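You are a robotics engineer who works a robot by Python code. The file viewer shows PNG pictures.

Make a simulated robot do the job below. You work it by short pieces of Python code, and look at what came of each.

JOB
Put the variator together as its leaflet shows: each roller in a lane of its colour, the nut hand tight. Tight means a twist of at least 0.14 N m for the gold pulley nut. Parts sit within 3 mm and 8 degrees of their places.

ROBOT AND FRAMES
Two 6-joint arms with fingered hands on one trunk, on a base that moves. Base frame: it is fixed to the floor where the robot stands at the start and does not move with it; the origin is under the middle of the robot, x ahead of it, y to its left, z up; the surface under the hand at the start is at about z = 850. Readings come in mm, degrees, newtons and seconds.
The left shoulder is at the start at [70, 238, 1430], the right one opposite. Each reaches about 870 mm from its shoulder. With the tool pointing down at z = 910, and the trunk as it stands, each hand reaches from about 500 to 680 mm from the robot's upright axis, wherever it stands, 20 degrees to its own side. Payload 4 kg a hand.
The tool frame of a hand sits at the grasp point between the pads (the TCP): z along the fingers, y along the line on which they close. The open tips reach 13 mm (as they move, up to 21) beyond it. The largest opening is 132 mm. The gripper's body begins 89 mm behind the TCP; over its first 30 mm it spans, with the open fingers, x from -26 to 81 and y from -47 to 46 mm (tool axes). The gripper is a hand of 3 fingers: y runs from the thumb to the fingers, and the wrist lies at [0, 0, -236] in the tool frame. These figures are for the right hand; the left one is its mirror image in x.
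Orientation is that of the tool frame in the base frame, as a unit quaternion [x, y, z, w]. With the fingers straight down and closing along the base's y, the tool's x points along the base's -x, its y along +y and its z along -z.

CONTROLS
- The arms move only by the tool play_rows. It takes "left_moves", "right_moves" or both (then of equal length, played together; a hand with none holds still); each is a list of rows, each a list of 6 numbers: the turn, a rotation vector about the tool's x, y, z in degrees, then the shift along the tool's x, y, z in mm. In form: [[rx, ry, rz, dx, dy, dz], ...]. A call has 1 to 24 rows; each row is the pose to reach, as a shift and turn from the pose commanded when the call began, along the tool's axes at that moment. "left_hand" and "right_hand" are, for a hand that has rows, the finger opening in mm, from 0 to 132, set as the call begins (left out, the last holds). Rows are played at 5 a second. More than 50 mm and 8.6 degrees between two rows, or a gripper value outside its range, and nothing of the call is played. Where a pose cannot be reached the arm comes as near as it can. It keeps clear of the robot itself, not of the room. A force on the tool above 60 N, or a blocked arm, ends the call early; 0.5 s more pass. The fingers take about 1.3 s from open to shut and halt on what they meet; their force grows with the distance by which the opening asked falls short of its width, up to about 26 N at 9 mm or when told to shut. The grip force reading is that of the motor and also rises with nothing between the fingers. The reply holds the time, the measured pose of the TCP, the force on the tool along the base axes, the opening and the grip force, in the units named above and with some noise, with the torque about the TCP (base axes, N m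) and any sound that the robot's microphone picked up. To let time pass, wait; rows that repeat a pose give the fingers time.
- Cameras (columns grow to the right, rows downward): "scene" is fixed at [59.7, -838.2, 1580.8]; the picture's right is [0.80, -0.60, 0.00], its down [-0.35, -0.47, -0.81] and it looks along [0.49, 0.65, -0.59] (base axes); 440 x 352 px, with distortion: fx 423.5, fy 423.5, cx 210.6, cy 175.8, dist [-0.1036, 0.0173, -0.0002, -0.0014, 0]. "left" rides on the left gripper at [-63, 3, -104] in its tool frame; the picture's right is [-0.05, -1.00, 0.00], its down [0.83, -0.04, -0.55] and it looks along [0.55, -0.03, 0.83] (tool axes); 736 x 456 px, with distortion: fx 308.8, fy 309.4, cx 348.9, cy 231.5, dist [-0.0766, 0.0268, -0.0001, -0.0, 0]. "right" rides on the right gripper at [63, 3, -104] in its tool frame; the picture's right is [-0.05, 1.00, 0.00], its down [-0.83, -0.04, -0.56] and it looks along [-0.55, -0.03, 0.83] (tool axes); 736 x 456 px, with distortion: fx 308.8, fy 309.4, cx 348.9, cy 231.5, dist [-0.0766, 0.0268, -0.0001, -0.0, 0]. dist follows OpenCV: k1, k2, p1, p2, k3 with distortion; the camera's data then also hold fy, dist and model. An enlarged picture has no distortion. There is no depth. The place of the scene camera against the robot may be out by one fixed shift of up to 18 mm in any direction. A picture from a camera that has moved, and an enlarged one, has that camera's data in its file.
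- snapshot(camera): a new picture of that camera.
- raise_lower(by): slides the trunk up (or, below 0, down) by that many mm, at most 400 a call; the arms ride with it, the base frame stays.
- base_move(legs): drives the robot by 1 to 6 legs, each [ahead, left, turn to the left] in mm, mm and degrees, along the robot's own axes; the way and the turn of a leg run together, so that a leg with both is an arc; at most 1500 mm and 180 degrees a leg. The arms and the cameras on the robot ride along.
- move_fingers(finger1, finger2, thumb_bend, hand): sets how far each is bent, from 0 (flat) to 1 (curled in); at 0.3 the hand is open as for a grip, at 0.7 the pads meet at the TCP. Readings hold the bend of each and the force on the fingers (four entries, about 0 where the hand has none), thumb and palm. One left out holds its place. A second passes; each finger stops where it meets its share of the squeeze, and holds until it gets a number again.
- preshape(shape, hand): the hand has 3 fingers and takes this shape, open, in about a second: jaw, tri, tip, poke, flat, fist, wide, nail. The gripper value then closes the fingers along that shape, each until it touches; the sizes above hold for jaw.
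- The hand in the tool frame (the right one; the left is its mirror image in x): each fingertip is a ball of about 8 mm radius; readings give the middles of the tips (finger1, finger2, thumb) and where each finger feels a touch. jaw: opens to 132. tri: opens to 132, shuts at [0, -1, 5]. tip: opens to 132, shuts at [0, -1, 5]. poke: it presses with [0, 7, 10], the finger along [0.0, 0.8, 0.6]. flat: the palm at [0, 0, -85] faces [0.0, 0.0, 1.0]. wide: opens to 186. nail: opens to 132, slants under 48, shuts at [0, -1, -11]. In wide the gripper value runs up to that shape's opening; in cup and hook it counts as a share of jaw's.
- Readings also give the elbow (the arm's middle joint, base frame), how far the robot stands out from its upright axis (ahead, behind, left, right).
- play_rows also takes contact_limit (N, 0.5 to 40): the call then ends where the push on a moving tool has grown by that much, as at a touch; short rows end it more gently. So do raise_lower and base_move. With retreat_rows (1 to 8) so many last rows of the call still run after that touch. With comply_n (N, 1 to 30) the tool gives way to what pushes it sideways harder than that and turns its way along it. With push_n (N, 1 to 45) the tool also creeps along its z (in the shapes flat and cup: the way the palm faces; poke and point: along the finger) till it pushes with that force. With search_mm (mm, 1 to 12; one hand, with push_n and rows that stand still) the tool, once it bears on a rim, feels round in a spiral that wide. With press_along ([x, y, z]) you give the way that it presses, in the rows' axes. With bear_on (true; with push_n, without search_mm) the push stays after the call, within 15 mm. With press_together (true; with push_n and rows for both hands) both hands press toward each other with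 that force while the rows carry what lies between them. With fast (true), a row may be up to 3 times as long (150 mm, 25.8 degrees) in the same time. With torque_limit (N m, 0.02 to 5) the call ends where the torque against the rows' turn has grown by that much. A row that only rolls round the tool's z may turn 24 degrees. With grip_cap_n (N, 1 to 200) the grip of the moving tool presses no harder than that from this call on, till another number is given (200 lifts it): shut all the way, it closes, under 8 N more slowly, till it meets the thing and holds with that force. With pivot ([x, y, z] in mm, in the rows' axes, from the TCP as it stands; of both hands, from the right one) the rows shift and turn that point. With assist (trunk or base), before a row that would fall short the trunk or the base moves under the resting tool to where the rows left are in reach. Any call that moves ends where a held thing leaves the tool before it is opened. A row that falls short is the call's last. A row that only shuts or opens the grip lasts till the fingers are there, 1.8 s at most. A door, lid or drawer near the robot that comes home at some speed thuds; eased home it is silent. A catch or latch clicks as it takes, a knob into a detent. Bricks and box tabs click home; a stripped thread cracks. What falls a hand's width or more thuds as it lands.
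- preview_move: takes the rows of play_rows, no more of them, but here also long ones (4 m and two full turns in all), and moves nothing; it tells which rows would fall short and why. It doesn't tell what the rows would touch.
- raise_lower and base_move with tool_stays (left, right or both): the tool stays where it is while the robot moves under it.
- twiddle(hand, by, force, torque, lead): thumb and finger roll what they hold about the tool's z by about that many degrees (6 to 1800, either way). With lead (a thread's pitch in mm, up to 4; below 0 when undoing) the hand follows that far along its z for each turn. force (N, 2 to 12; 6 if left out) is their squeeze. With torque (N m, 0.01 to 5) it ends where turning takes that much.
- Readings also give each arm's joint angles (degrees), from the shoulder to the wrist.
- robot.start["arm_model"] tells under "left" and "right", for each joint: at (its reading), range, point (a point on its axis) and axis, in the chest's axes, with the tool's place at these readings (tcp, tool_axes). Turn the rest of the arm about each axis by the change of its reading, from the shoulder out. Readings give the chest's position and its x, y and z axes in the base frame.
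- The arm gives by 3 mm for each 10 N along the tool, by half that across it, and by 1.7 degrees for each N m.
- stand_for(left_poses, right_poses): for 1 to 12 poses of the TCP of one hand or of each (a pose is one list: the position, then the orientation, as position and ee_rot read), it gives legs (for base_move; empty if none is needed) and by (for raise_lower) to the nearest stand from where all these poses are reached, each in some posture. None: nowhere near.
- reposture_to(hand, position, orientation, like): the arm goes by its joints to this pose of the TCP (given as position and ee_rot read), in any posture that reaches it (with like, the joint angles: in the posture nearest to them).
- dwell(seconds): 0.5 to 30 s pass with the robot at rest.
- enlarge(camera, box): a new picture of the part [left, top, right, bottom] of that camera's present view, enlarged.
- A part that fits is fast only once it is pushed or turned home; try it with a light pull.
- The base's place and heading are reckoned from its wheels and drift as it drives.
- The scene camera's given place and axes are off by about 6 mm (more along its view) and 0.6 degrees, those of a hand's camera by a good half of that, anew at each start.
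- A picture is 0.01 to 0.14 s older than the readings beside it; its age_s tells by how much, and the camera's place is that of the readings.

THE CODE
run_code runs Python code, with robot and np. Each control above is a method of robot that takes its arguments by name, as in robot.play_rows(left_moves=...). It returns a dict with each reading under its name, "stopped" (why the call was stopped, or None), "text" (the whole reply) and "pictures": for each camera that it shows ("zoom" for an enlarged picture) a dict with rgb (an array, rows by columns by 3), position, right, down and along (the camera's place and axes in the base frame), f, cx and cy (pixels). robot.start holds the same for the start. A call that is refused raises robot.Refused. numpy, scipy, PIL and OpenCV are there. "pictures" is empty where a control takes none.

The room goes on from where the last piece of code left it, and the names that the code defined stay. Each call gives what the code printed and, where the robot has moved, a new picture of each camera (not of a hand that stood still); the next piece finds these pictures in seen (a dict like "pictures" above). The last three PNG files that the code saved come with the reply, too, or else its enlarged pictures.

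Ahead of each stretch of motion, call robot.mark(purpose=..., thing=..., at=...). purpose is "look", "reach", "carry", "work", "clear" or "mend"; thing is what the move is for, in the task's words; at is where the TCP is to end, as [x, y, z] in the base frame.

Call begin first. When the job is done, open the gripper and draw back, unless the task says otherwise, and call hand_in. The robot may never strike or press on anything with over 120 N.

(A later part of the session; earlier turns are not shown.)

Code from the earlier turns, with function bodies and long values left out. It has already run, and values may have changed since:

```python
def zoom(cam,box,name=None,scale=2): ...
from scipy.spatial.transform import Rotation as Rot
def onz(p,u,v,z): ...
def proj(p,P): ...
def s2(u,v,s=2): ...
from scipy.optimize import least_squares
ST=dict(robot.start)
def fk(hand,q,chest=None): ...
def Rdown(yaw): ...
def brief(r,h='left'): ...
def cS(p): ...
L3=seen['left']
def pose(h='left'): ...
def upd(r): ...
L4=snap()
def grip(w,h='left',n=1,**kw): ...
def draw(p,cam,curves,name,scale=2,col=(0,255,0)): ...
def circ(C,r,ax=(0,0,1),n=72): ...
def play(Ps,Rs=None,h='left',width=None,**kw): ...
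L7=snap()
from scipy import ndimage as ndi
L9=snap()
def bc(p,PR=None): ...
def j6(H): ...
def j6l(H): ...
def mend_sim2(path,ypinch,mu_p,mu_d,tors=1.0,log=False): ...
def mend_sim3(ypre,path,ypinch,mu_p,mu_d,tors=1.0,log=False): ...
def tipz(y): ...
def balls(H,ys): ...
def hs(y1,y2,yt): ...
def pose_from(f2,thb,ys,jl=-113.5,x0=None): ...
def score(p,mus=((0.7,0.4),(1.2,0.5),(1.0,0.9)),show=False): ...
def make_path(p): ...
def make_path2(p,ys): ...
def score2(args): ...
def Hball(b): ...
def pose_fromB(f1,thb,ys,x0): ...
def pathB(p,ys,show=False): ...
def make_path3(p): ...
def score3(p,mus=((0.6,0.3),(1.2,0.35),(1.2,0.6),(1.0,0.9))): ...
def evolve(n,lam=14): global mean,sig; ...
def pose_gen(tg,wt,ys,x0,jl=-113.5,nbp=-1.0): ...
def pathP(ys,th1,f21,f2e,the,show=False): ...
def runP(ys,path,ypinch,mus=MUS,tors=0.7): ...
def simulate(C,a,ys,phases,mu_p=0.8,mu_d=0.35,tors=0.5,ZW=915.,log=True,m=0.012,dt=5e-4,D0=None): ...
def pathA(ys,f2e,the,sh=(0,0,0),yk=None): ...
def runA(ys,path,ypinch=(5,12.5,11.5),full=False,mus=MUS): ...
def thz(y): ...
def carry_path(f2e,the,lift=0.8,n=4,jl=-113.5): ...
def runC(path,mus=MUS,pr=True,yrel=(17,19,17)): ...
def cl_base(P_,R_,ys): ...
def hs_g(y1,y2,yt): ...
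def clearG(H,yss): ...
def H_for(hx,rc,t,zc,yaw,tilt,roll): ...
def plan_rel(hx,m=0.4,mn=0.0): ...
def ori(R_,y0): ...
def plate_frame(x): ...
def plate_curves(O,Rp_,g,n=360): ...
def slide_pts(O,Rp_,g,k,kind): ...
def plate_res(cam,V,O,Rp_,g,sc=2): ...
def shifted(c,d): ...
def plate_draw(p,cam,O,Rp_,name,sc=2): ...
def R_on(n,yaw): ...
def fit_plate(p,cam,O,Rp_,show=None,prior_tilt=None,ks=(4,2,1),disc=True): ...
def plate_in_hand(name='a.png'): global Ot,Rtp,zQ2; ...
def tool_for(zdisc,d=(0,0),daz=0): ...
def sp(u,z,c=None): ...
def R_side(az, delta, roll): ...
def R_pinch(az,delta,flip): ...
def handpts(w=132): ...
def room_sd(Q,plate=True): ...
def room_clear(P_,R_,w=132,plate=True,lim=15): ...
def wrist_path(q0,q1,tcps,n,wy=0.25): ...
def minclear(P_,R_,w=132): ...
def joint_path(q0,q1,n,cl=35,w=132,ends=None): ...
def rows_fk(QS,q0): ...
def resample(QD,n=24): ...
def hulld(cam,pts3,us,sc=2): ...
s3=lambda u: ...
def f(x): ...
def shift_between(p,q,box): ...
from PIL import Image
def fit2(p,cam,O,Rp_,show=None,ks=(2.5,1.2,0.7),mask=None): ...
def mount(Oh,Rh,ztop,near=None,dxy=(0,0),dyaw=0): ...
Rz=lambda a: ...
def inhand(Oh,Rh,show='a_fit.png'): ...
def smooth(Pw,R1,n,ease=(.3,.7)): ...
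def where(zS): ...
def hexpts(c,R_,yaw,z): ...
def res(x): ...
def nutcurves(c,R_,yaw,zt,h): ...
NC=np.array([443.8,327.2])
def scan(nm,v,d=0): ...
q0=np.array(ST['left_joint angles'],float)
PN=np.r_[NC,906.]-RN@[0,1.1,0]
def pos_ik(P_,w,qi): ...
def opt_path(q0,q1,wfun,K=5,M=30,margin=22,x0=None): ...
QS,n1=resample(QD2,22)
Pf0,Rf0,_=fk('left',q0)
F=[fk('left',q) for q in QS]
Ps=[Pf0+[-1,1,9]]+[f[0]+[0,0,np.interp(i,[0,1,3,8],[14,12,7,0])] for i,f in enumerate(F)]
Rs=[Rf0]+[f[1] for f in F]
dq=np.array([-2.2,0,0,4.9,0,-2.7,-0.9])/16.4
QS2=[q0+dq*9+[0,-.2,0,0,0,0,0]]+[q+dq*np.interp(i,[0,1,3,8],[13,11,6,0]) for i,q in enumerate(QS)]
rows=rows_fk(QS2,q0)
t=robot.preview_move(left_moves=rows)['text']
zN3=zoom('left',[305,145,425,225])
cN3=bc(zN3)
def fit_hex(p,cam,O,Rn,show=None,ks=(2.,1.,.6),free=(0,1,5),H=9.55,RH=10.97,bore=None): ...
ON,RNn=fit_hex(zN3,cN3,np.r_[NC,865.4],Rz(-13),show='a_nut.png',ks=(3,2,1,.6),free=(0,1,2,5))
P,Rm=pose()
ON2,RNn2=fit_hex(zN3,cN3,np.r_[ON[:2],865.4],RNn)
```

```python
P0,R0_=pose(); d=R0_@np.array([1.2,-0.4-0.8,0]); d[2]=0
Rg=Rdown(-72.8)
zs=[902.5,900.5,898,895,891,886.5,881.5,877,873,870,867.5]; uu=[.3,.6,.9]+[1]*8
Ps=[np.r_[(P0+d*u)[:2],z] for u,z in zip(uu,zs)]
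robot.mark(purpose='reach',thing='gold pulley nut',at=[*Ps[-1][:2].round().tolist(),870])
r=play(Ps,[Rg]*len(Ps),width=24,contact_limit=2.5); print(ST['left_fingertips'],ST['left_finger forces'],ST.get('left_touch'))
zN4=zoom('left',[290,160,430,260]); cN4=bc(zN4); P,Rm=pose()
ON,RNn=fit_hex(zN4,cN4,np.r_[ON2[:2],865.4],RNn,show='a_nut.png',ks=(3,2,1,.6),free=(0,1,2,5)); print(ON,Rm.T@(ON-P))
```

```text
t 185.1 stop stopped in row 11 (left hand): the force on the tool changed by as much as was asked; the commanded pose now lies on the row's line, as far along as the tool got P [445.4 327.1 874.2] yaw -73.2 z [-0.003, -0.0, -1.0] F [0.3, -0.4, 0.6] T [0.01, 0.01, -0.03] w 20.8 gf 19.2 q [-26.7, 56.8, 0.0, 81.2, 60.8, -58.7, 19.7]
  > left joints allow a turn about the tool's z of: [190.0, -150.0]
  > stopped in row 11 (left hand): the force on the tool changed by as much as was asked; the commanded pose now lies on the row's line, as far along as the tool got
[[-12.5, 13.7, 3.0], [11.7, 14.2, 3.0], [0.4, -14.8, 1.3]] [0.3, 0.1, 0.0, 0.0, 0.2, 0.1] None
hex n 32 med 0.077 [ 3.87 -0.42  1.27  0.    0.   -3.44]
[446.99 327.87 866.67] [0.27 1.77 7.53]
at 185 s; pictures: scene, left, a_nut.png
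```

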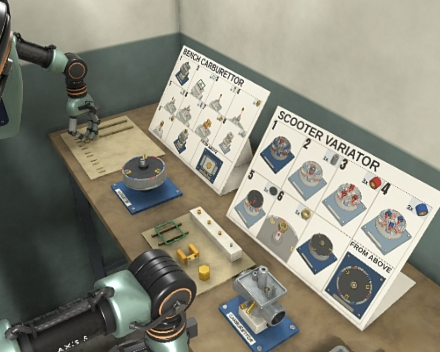

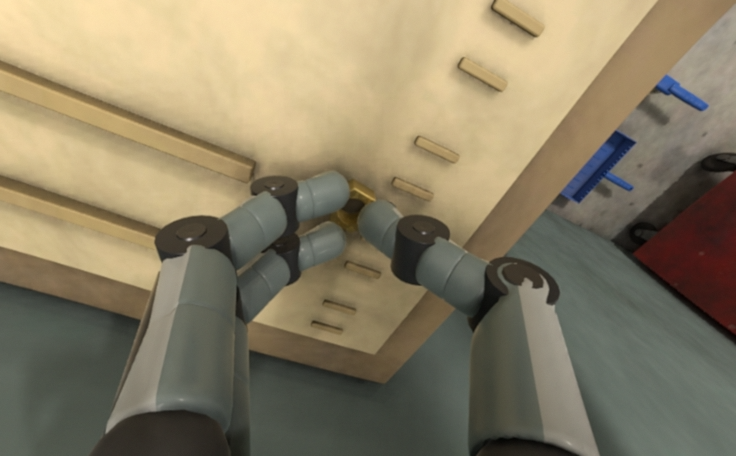

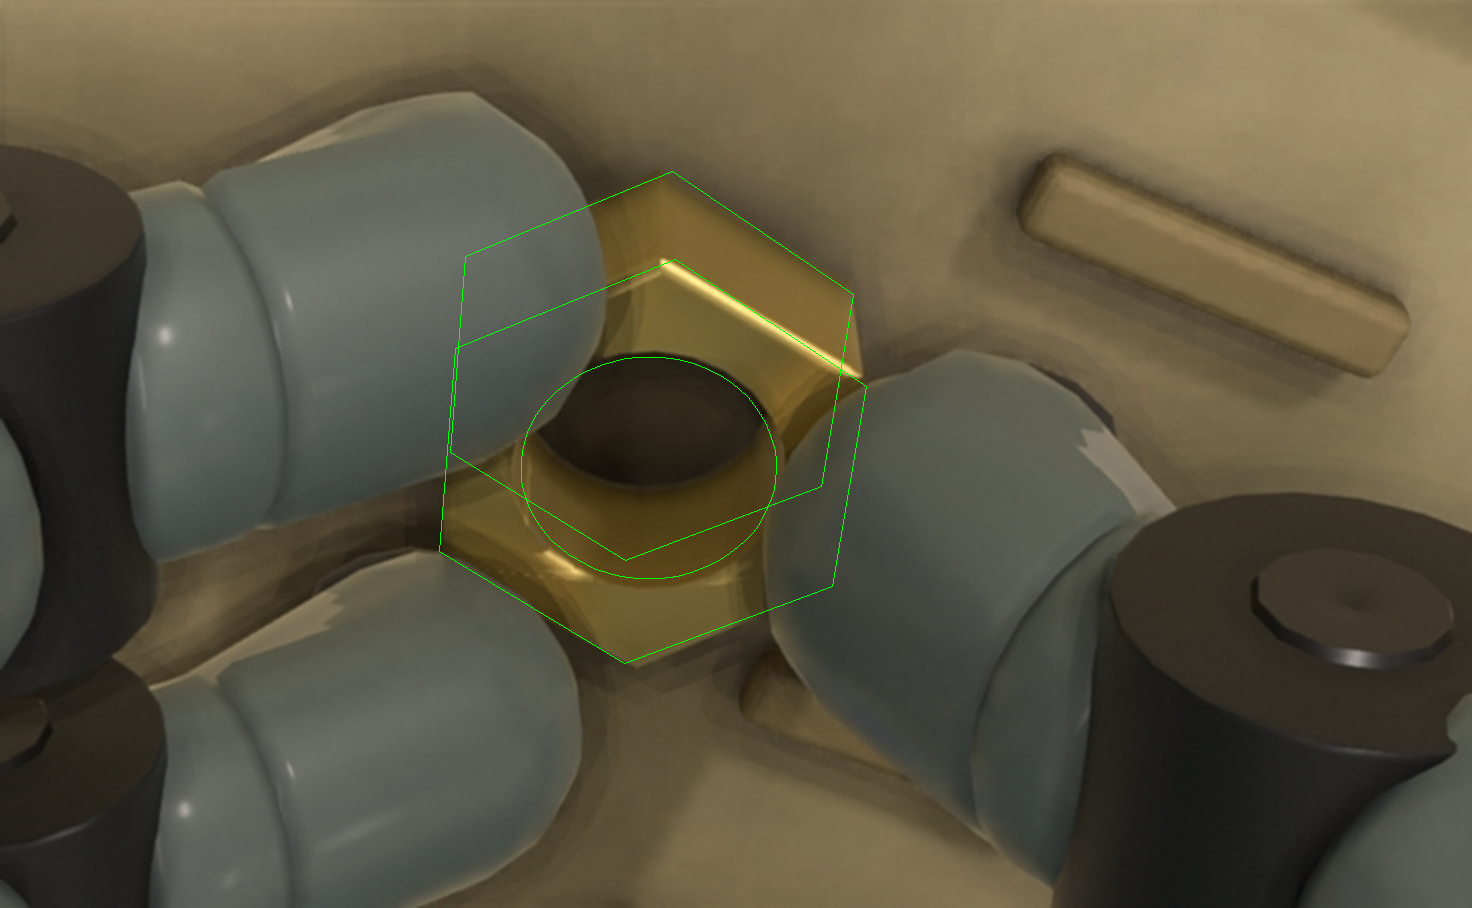

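```python
P0,R0_=pose(); d=R0_@np.array([0.3,1.2,0]); d[2]=0
Ps=[P0+[0,0,2],P0+d*.6+[0,0,2.5],P0+d+[0,0,1.5],P0+d+[0,0,0]]
robot.mark(purpose='mend',thing='gold pulley nut',at=Ps[-1].round().tolist())
r=play(Ps,[Rg]*len(Ps),width=36); print(ST['left_fingertips'],ST['left_finger forces'],ST.get('left_touch'))
zN4=zoom('left',[290,160,430,260]); cN4=bc(zN4); P,Rm=pose()
ON,RNn=fit_hex(zN4,cN4,ON,RNn,show='a_nut.png',ks=(2,1,.6),free=(0,1,2,5)); print(ON,Rm.T@(ON-P),np.degrees(np.arctan2(RNn[1,0],RNn[0,0])))
```

```text
t 186.3 stop None P [445.1 327.3 873.2] yaw -72.5 z [0.0, 0.0, -1.0] F [0.5, 0.8, 1.8] T [0.01, 0.03, -0.02] w 36.1 gf 0.0 q [-26.4, 56.6, 0.0, 80.9, 60.7, -58.9, 20.0]
  > left joints allow a turn about the tool's z of: [190.0, -150.0]
[[-12.2, 25.7, 4.8], [11.7, 25.6, 4.9], [0.3, -26.6, 3.9]] [0.0, 0.0, 0.0, 0.0, 1.1, 0.0] [None, None, [-3.9, -31.5, 14.0]]
hex n 12 med 0.032 [-0.69  1.33  0.79  0.    0.    5.51]
[446.3  329.2  867.46] [1.46 1.72 5.74] -10.750208239708344
at 186 s; pictures: scene, left, a_nut.png
```

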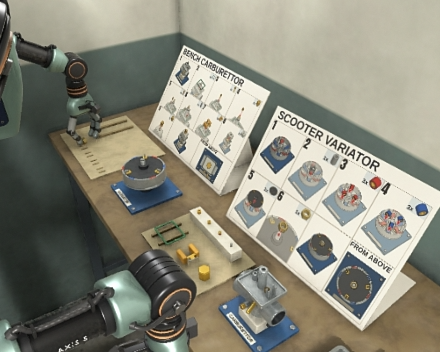

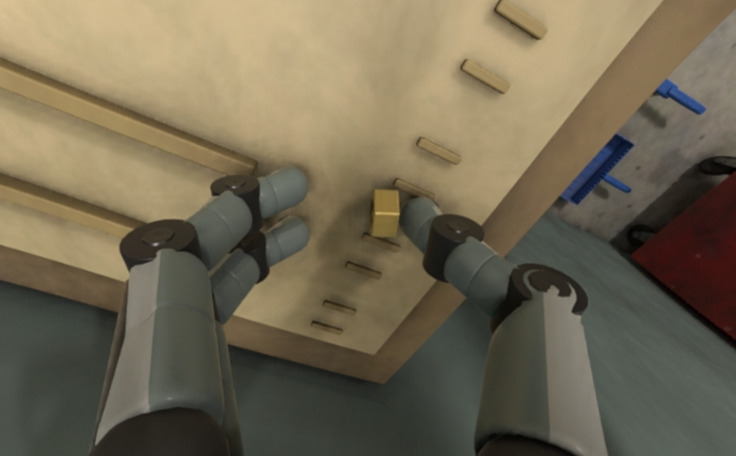

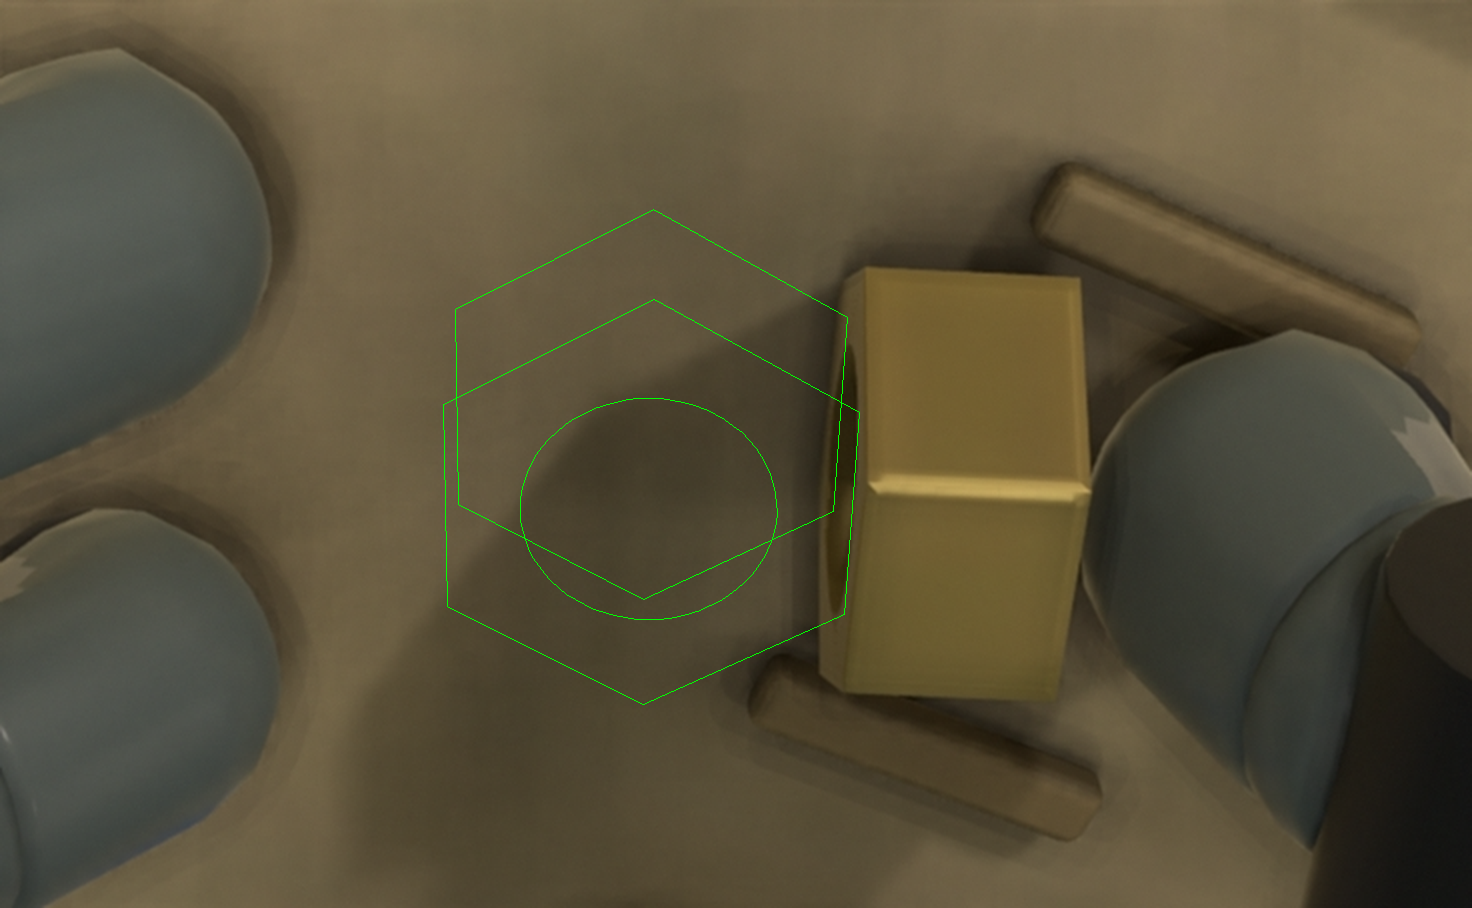

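```python
P0,R0_=pose(); ey=R0_[:,1].copy(); ey[2]=0; ex=R0_[:,0].copy(); ex[2]=0
Ps=[P0+ey*a+ex*b+[0,0,z] for a,b,z in ((0,0.3,2.5),(0.5,0.6,4),(2.5,0.7,5.3),(5,0.7,7),(8,0.7,8.6),(11,0.7,9.7),(13,0.7,10.2))]
robot.mark(purpose='mend',thing='gold pulley nut',at=Ps[-1].round().tolist())
r=play(Ps,[R0_]*len(Ps)); print(ST['left_fingertips'],ST['left_finger forces'],ST.get('left_touch'))
zN4=zoom('left',[290,150,450,260],'a_nut.png'); cN4=bc(zN4); P,Rm=pose()
```

```text
t 187.9 stop None P [457.7 331.7 884. ] yaw -72.5 z [0.0, 0.0, -1.0] F [0.5, -0.1, 0.0] T [0.0, 0.04, 0.02] w 36.0 gf 0.0 q [-24.6, 57.5, 0.0, 80.1, 61.7, -60.4, 19.2]
  > left joints allow a turn about the tool's z of: [190.0, -150.0]
[[-12.2, 25.7, 4.8], [11.7, 25.6, 4.9], [0.3, -26.6, 3.9]] [0.1, 0.0, 0.0, 0.0, 0.0, 0.1] None
at 188 s; pictures: scene, left, a_nut.png
```

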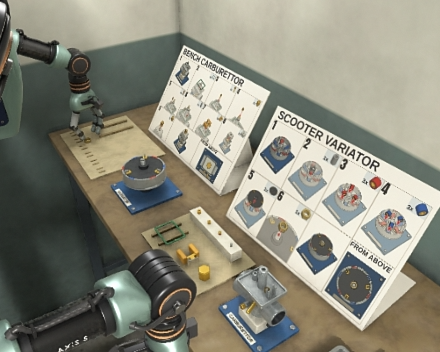

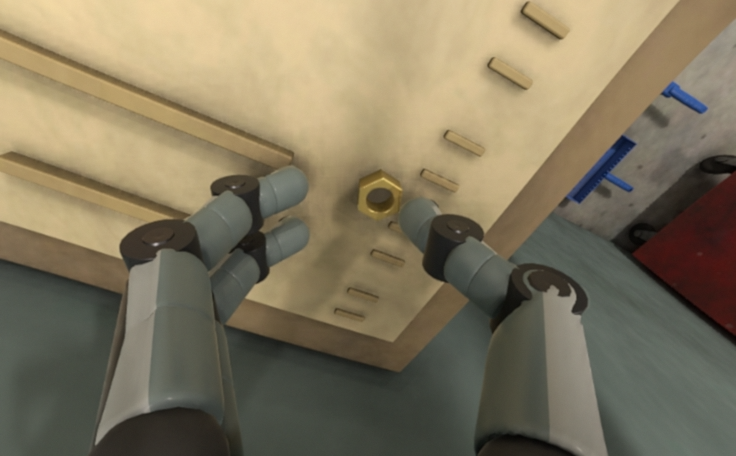

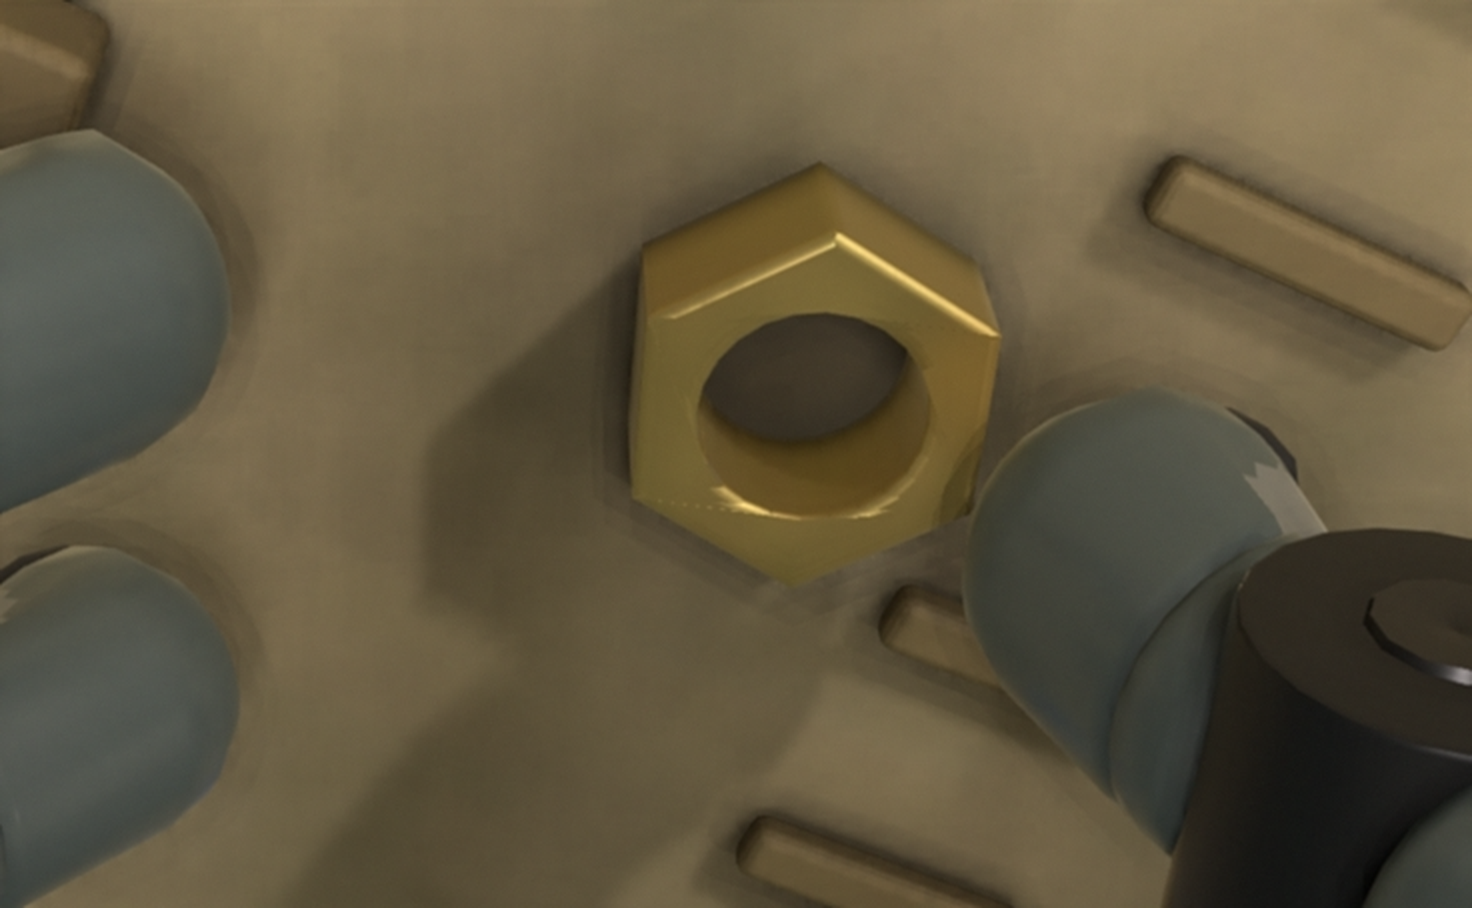

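```python
g0=onz(cN4,*s2(815,412),865.8); print(g0)
ON,RNn=fit_hex(zN4,cN4,g0,Rz(-13),show='a_nut.png',ks=(2,1,.6),free=(0,1,2,5)); print(ON,Rm.T@(ON-P),np.degrees(np.arctan2(RNn[1,0],RNn[0,0])))
ON2,RNn2=fit_hex(zN4,cN4,g0,RNn); print(ON2,Rm.T@(ON2-P))
zNS=zoom('scene',[79,131,104,151]); 
for O_ in (ON,ON2): print(proj(cS(zNS),[O_]))
draw(zNS,cS(zNS),nutcurves(ON[:2],11,np.degrees(np.arctan2(RNn[1,0],RNn[0,0])),ON[2],9.55),'a_nutS.png',3)
for uv in ((1160,222),(1440,349)): X=onz(cN4,*s2(*uv),858.3); print('stick edge',X,Rm.T@(X-ON))
```

```text
[446.83 327.6  865.8 ]
hex n 56 med 0.055 [ 0.19 -0.06  0.88  0.    0.    0.86]
[447.02 327.54 866.68] [ -0.75 -11.44  17.32] -12.136903109723075
hex n 56 med 0.101 [-0.1  0.3  0.   0.   0.  -0.9]
[446.72 327.9  865.8 ] [ -0.32 -11.61  18.2 ]
[[156.75 143.82]]
[[155.52 147.01]]
stick edge [431.38 313.24 858.3 ] [ -8.94 -19.21   8.38]
stick edge [412.53 314.59 858.3 ] [ -1.98 -36.78   8.38]
at 188 s; pictures: a_nut.png, a_nutS.png
```

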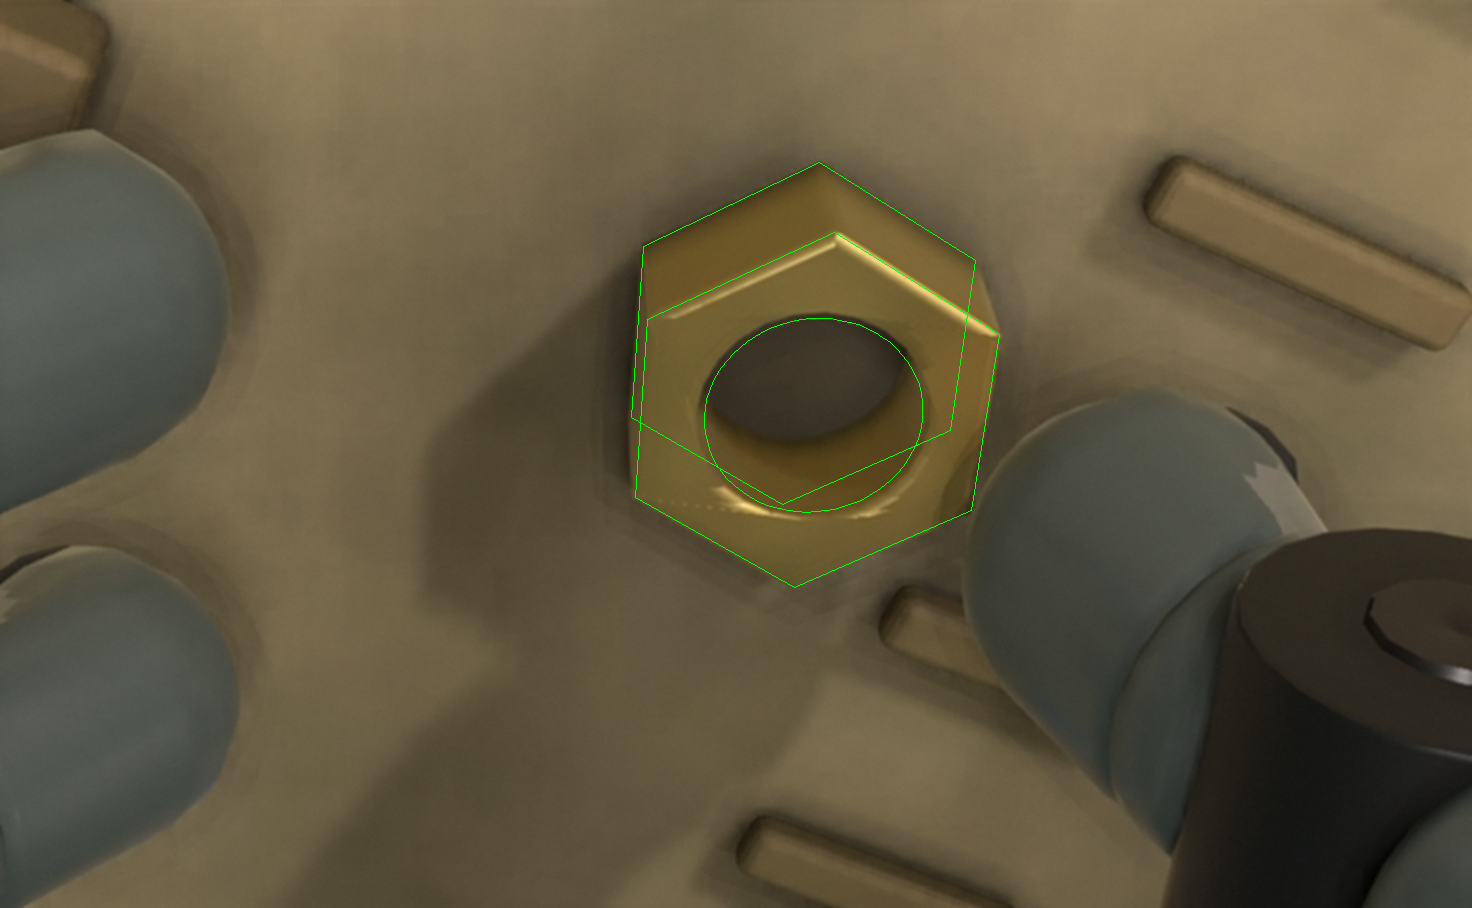

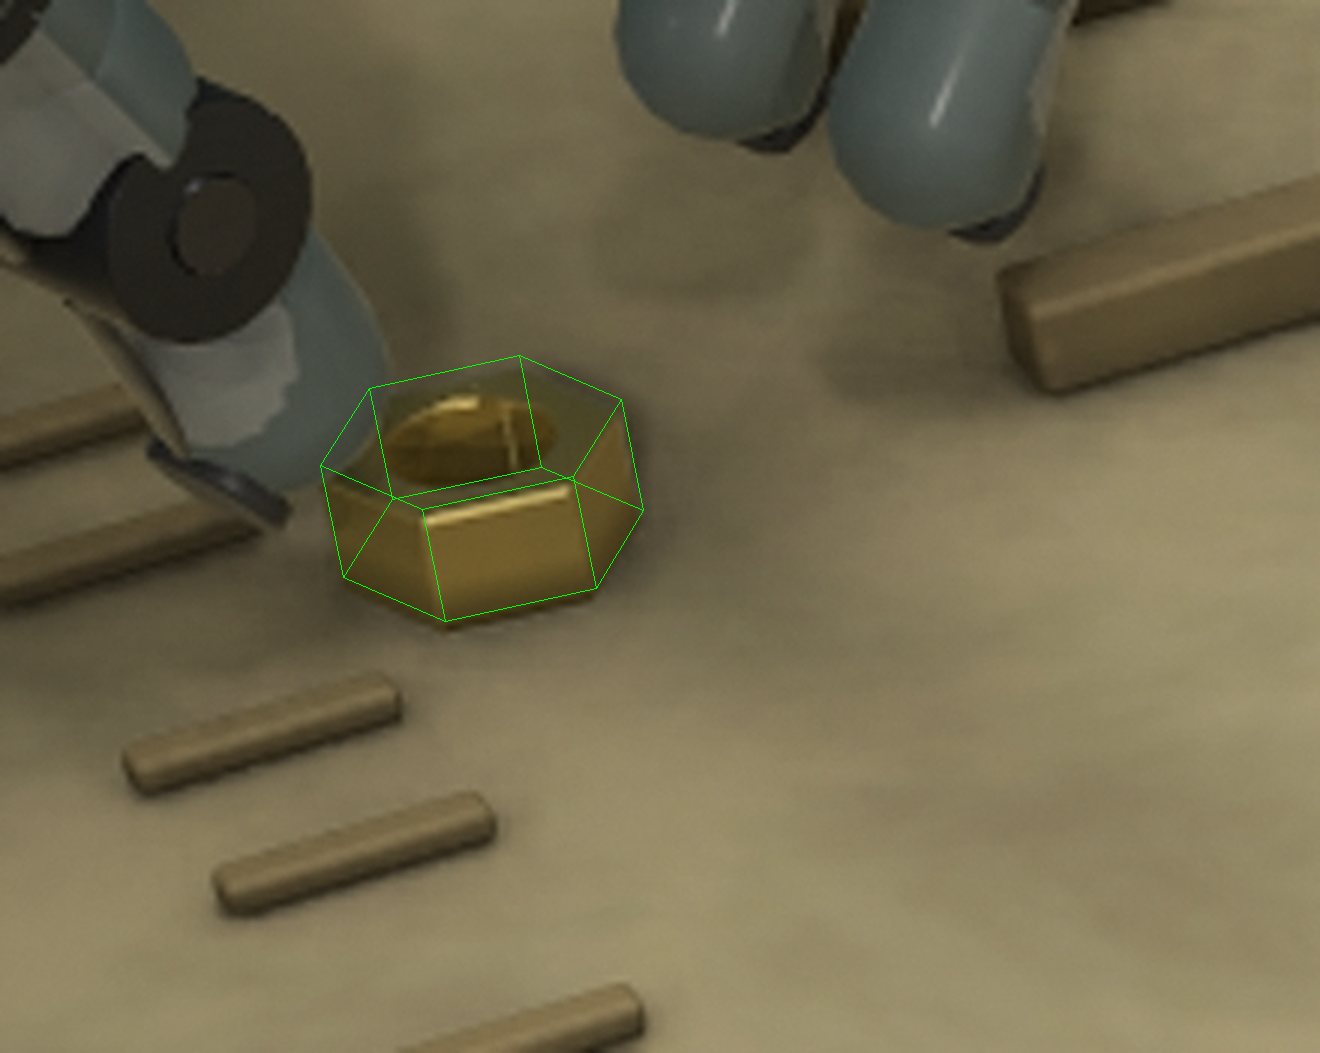

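```python
M_=Image.new('RGB',(1472,912))
for i,p in enumerate((L3,L4,L7,L9)): M_.paste(Image.fromarray(p['rgb']).crop((176,110,544,338)).resize((736,456),Image.LANCZOS),((i%2)*736,(i//2)*456))
M_.save('a_old.png')
zF=zoom('scene',[74,118,114,150]); Image.fromarray(zF['rgb']).resize((1320,1053),Image.LANCZOS).save('a_scene.png')
```

```text
at 188 s; pictures: a_old.png, a_scene.png
```

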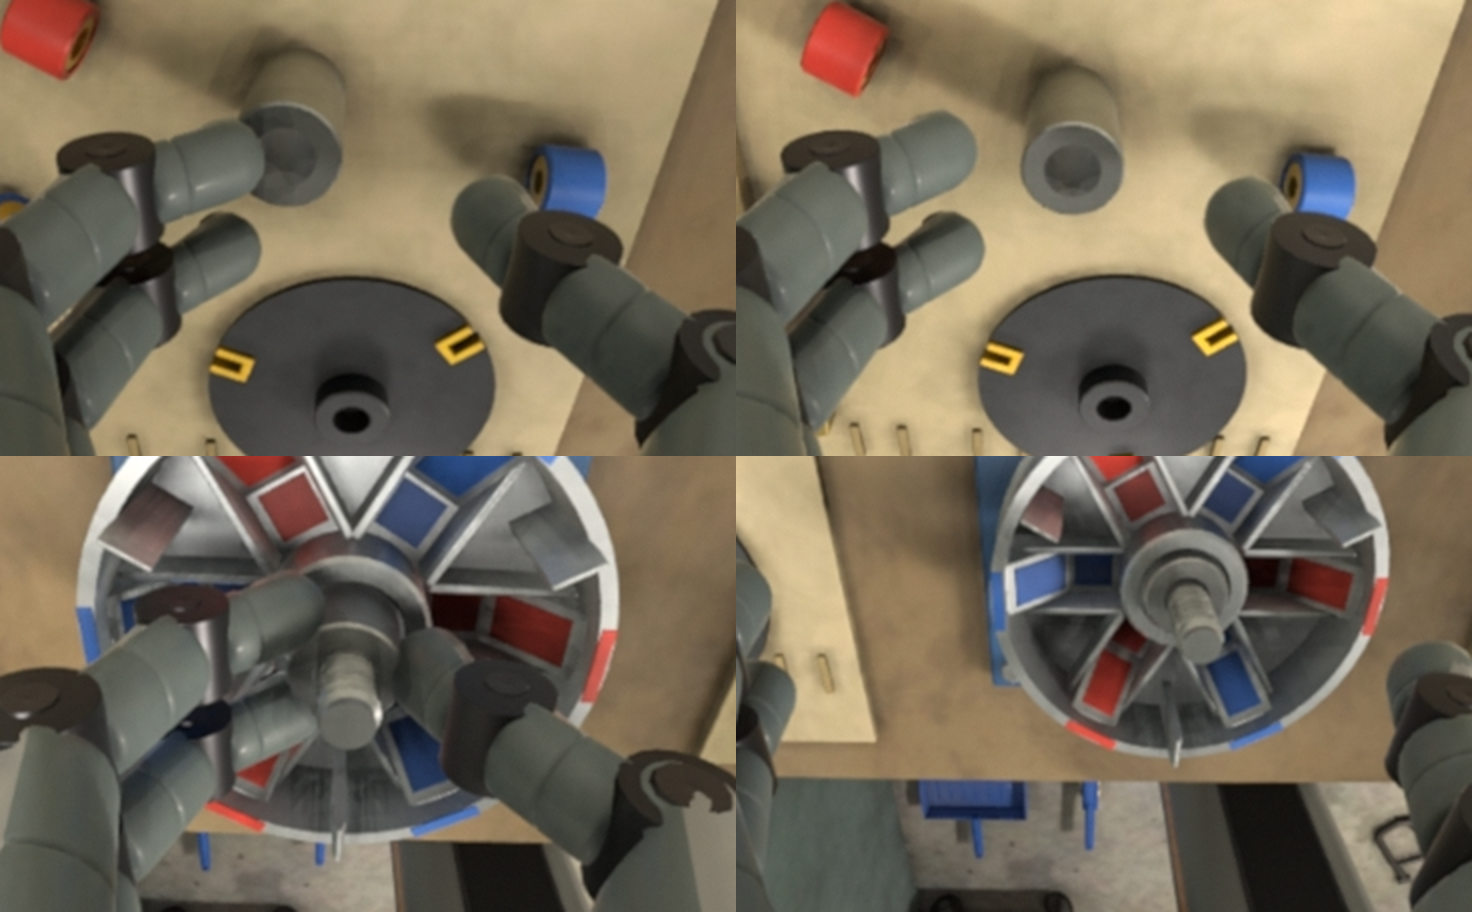

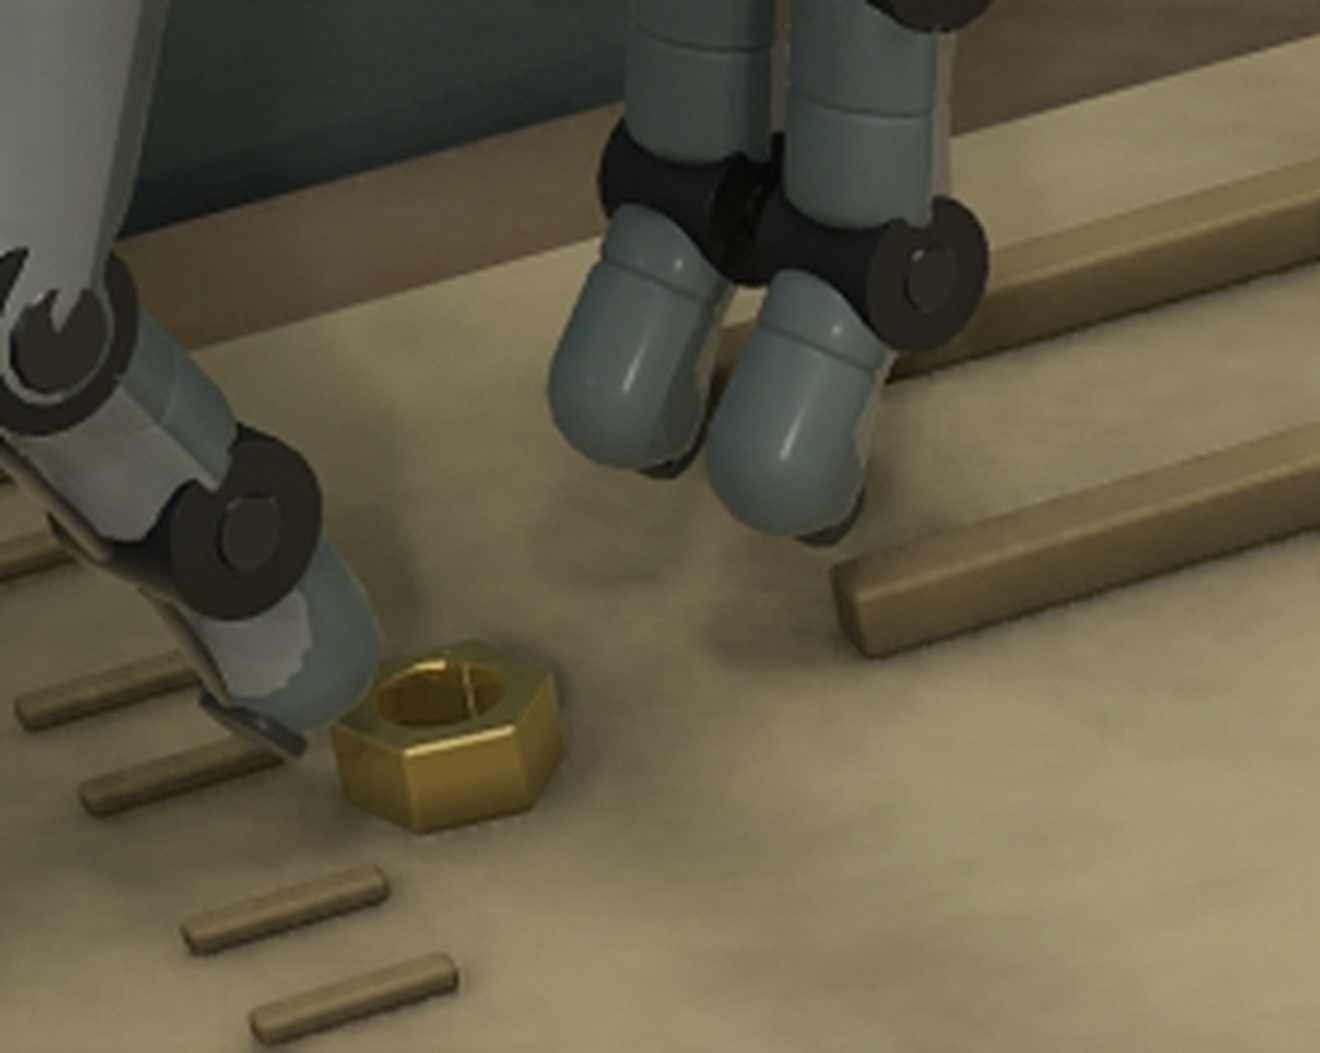

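```python
P0,R0_=pose(); ey=R0_[:,1].copy(); ex=R0_[:,0].copy(); Rg=Rdown(-72.3)
Ps=[P0+ey*a+ex*b+[0,0,z] for a,b,z in ((-4,-.1,0),(-9.5,-.3,-.5),(-12,-.4,-3),(-12.2,-.4,-7),(-12.2,-.4,-10.5),(-12.2,-.4,-12.2))]
robot.mark(purpose='reach',thing='gold pulley nut',at=Ps[-1].round().tolist())
r=play(Ps,[Rg]*len(Ps),width=27); print(ST['left_fingertips'],ST['left_finger forces'],ST.get('left_touch'))
zN4=zoom('left',[290,160,430,260]); cN4=bc(zN4); P,Rm=pose()
ON,RNn=fit_hex(zN4,cN4,ON,RNn,show='a_nut.png',ks=(2,1,.6),free=(0,1,2,5)); print(ON,Rm.T@(ON-P),np.degrees(np.arctan2(RNn[1,0],RNn[0,0])))
zF=zoom('scene',[79,131,104,151]); Image.fromarray(zF['rgb']).resize((1320,1053),Image.LANCZOS).save('a_scene.png')
```

```text
t 189.3 stop None P [445.7 327.8 872.3] yaw -72.5 z [0.0, 0.0, -1.0] F [0.2, -0.2, -0.7] T [0.0, -0.01, 0.0] w 27.1 gf 0.1 q [-26.0, 56.2, 0.0, 80.4, 60.5, -59.0, 19.6]
  > left joints allow a turn about the tool's z of: [190.0, -150.0]
[[-11.7, 21.0, 5.0], [11.4, 21.5, 4.6], [0.2, -22.0, 4.3]] [0.1, 0.0, 0.0, 0.0, 0.1, 0.1] None
hex n 56 med 0.043 [ 0.63 -0.28  2.32  0.    0.   -0.39]
[447.65 327.26 869.  ] [-1.1  1.7  3.3] -12.527695391903665
at 189 s; pictures: scene, left, a_nut.png, a_scene.png
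```

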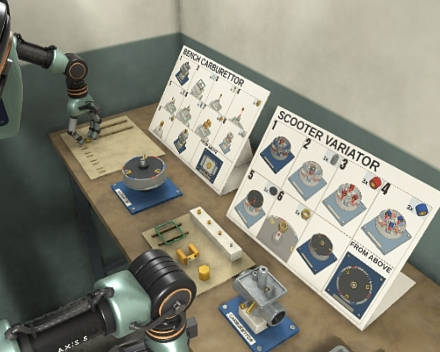

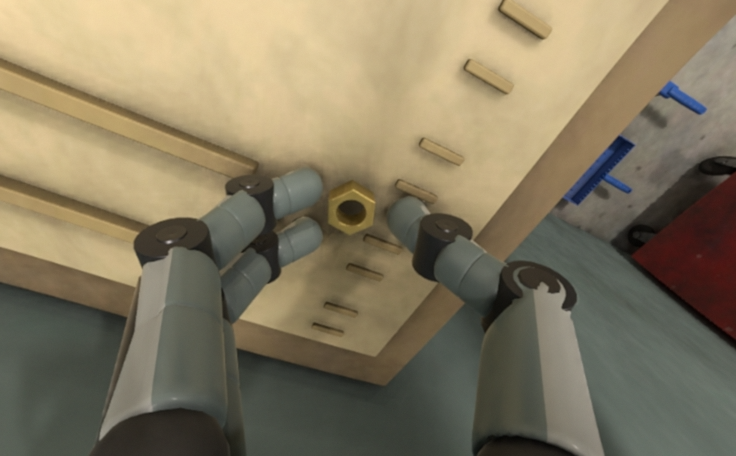

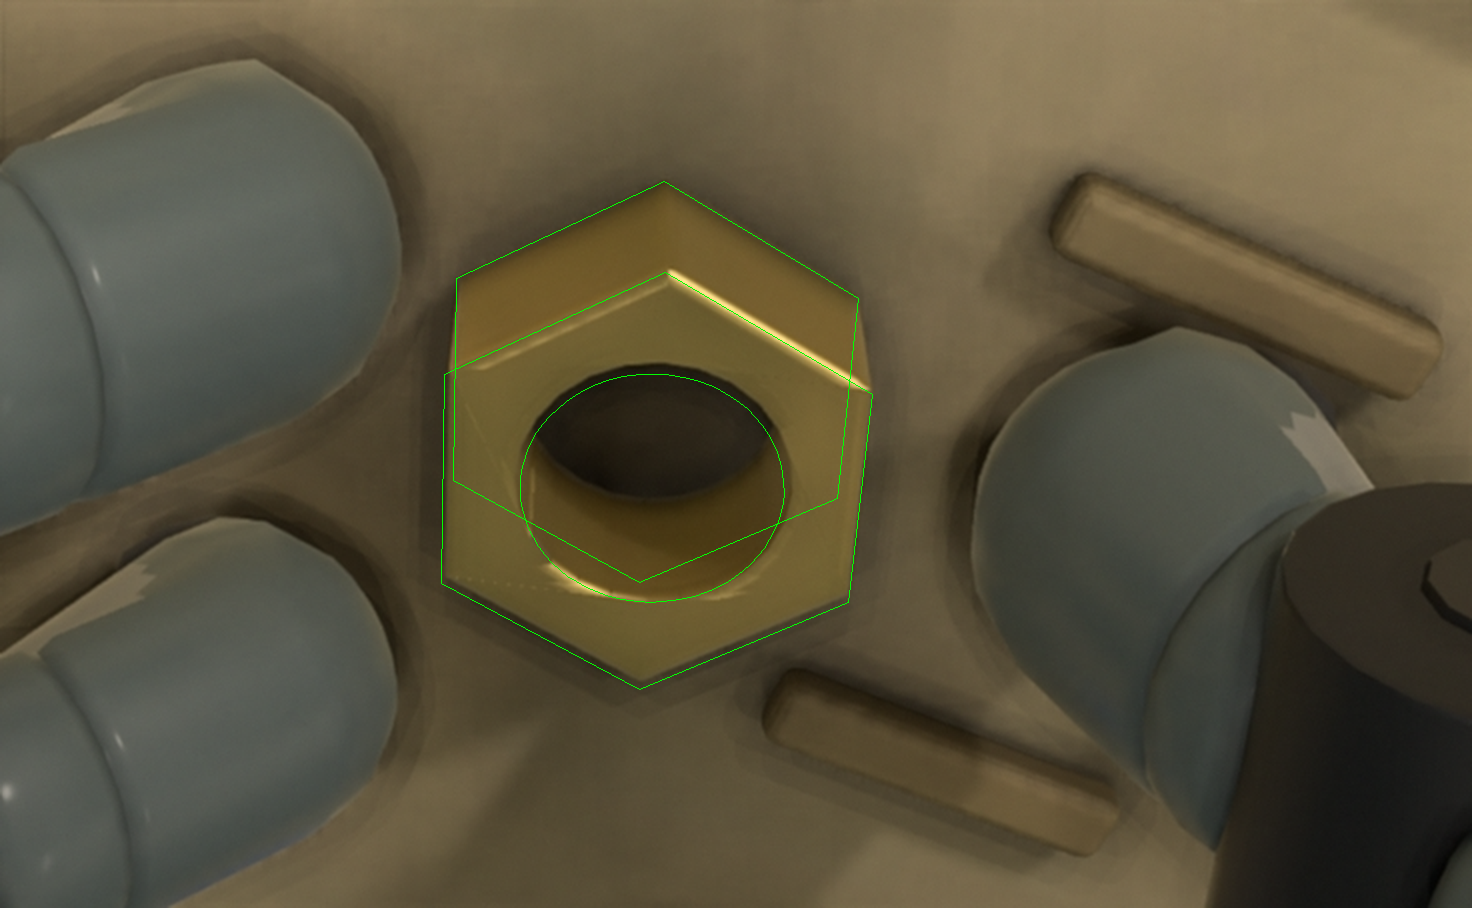

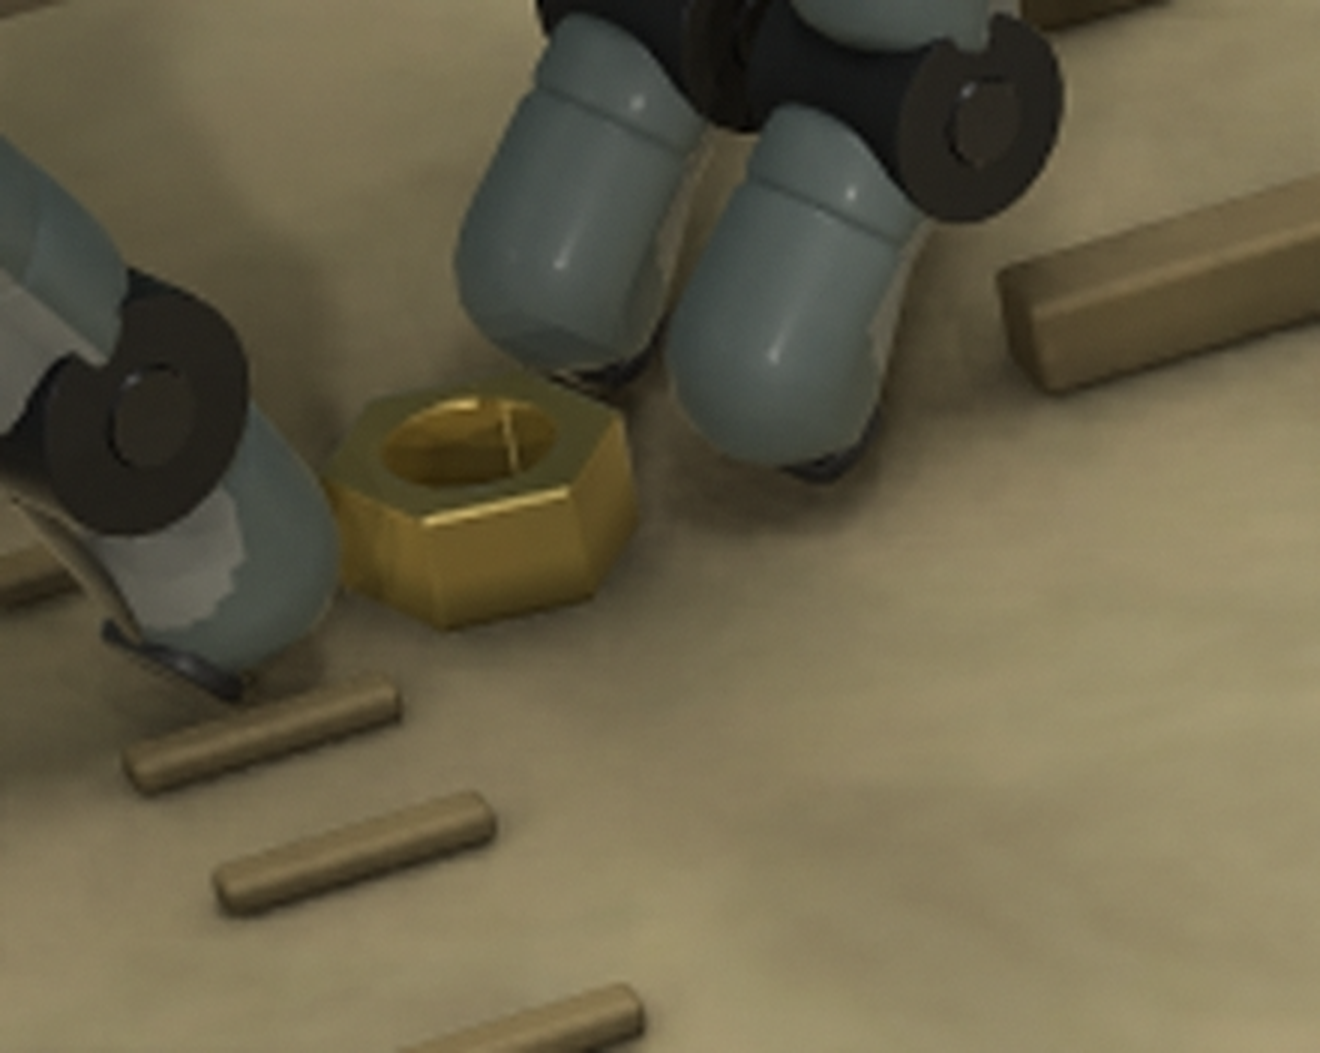

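```python
robot.mark(purpose='reach',thing='gold pulley nut',at=[446,328,871])
r=upd(robot.play_rows(left_moves=[[0]*6]*3,push_n=2,grip_cap_n=3)); brief(r); print(ST['left_fingertips'],ST['left_finger forces'],ST.get('left_touch'))
if ST['left_width']>24:
    r=grip(0,n=2,push_n=2,grip_cap_n=3)
zN4=zoom('left',[290,160,430,260],'a_nut.png'); cN4=bc(zN4); P,Rm=pose()
zF=zoom('scene',[79,131,104,151]); Image.fromarray(zF['rgb']).resize((1320,1053),Image.LANCZOS).save('a_scene.png')
```

```text
t 190.3 stop None P [445.2 328.9 868.9] yaw -72.6 z [-0.002, 0.001, -1.0] F [-1.0, 0.9, 2.9] T [-0.01, 0.03, -0.03] w 27.3 gf 0.0 q [-25.7, 55.8, 0.0, 80.1, 60.1, -59.1, 19.3]
  > left joints allow a turn about the tool's z of: [190.0, -150.0]
[[-11.7, 21.0, 5.0], [12.1, 22.6, 5.1], [0.2, -22.0, 4.3]] [0.5, 0.8, 0.0, 0.1, 2.0, 0.1] [[-12.6, 19.4, 13.4], [9.3, 21.2, 13.7], [-3.3, -24.2, 13.0]]
t 191.2 stop None P [445.  326.9 870.2] yaw -72.5 z [-0.003, -0.0, -1.0] F [-1.6, -0.5, 3.4] T [-0.01, 0.11, -0.03] w 14.0 gf 1.6 q [-25.7, 55.8, 0.0, 80.2, 60.2, -59.2, 19.4]
  > left joints allow a turn about the tool's z of: [190.0, -150.0]
[[-11.8, 13.5, 5.3], [12.4, 14.5, 5.5], [0.2, -15.4, 4.3]] [0.5, 0.8, 0.0, 0.0, 4.7, 0.0] [[-5.6, 10.6, 4.6], [5.6, 11.0, 7.2], [-1.4, -15.7, 11.4]]
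at 191 s; pictures: scene, left, a_nut.png, a_scene.png
```

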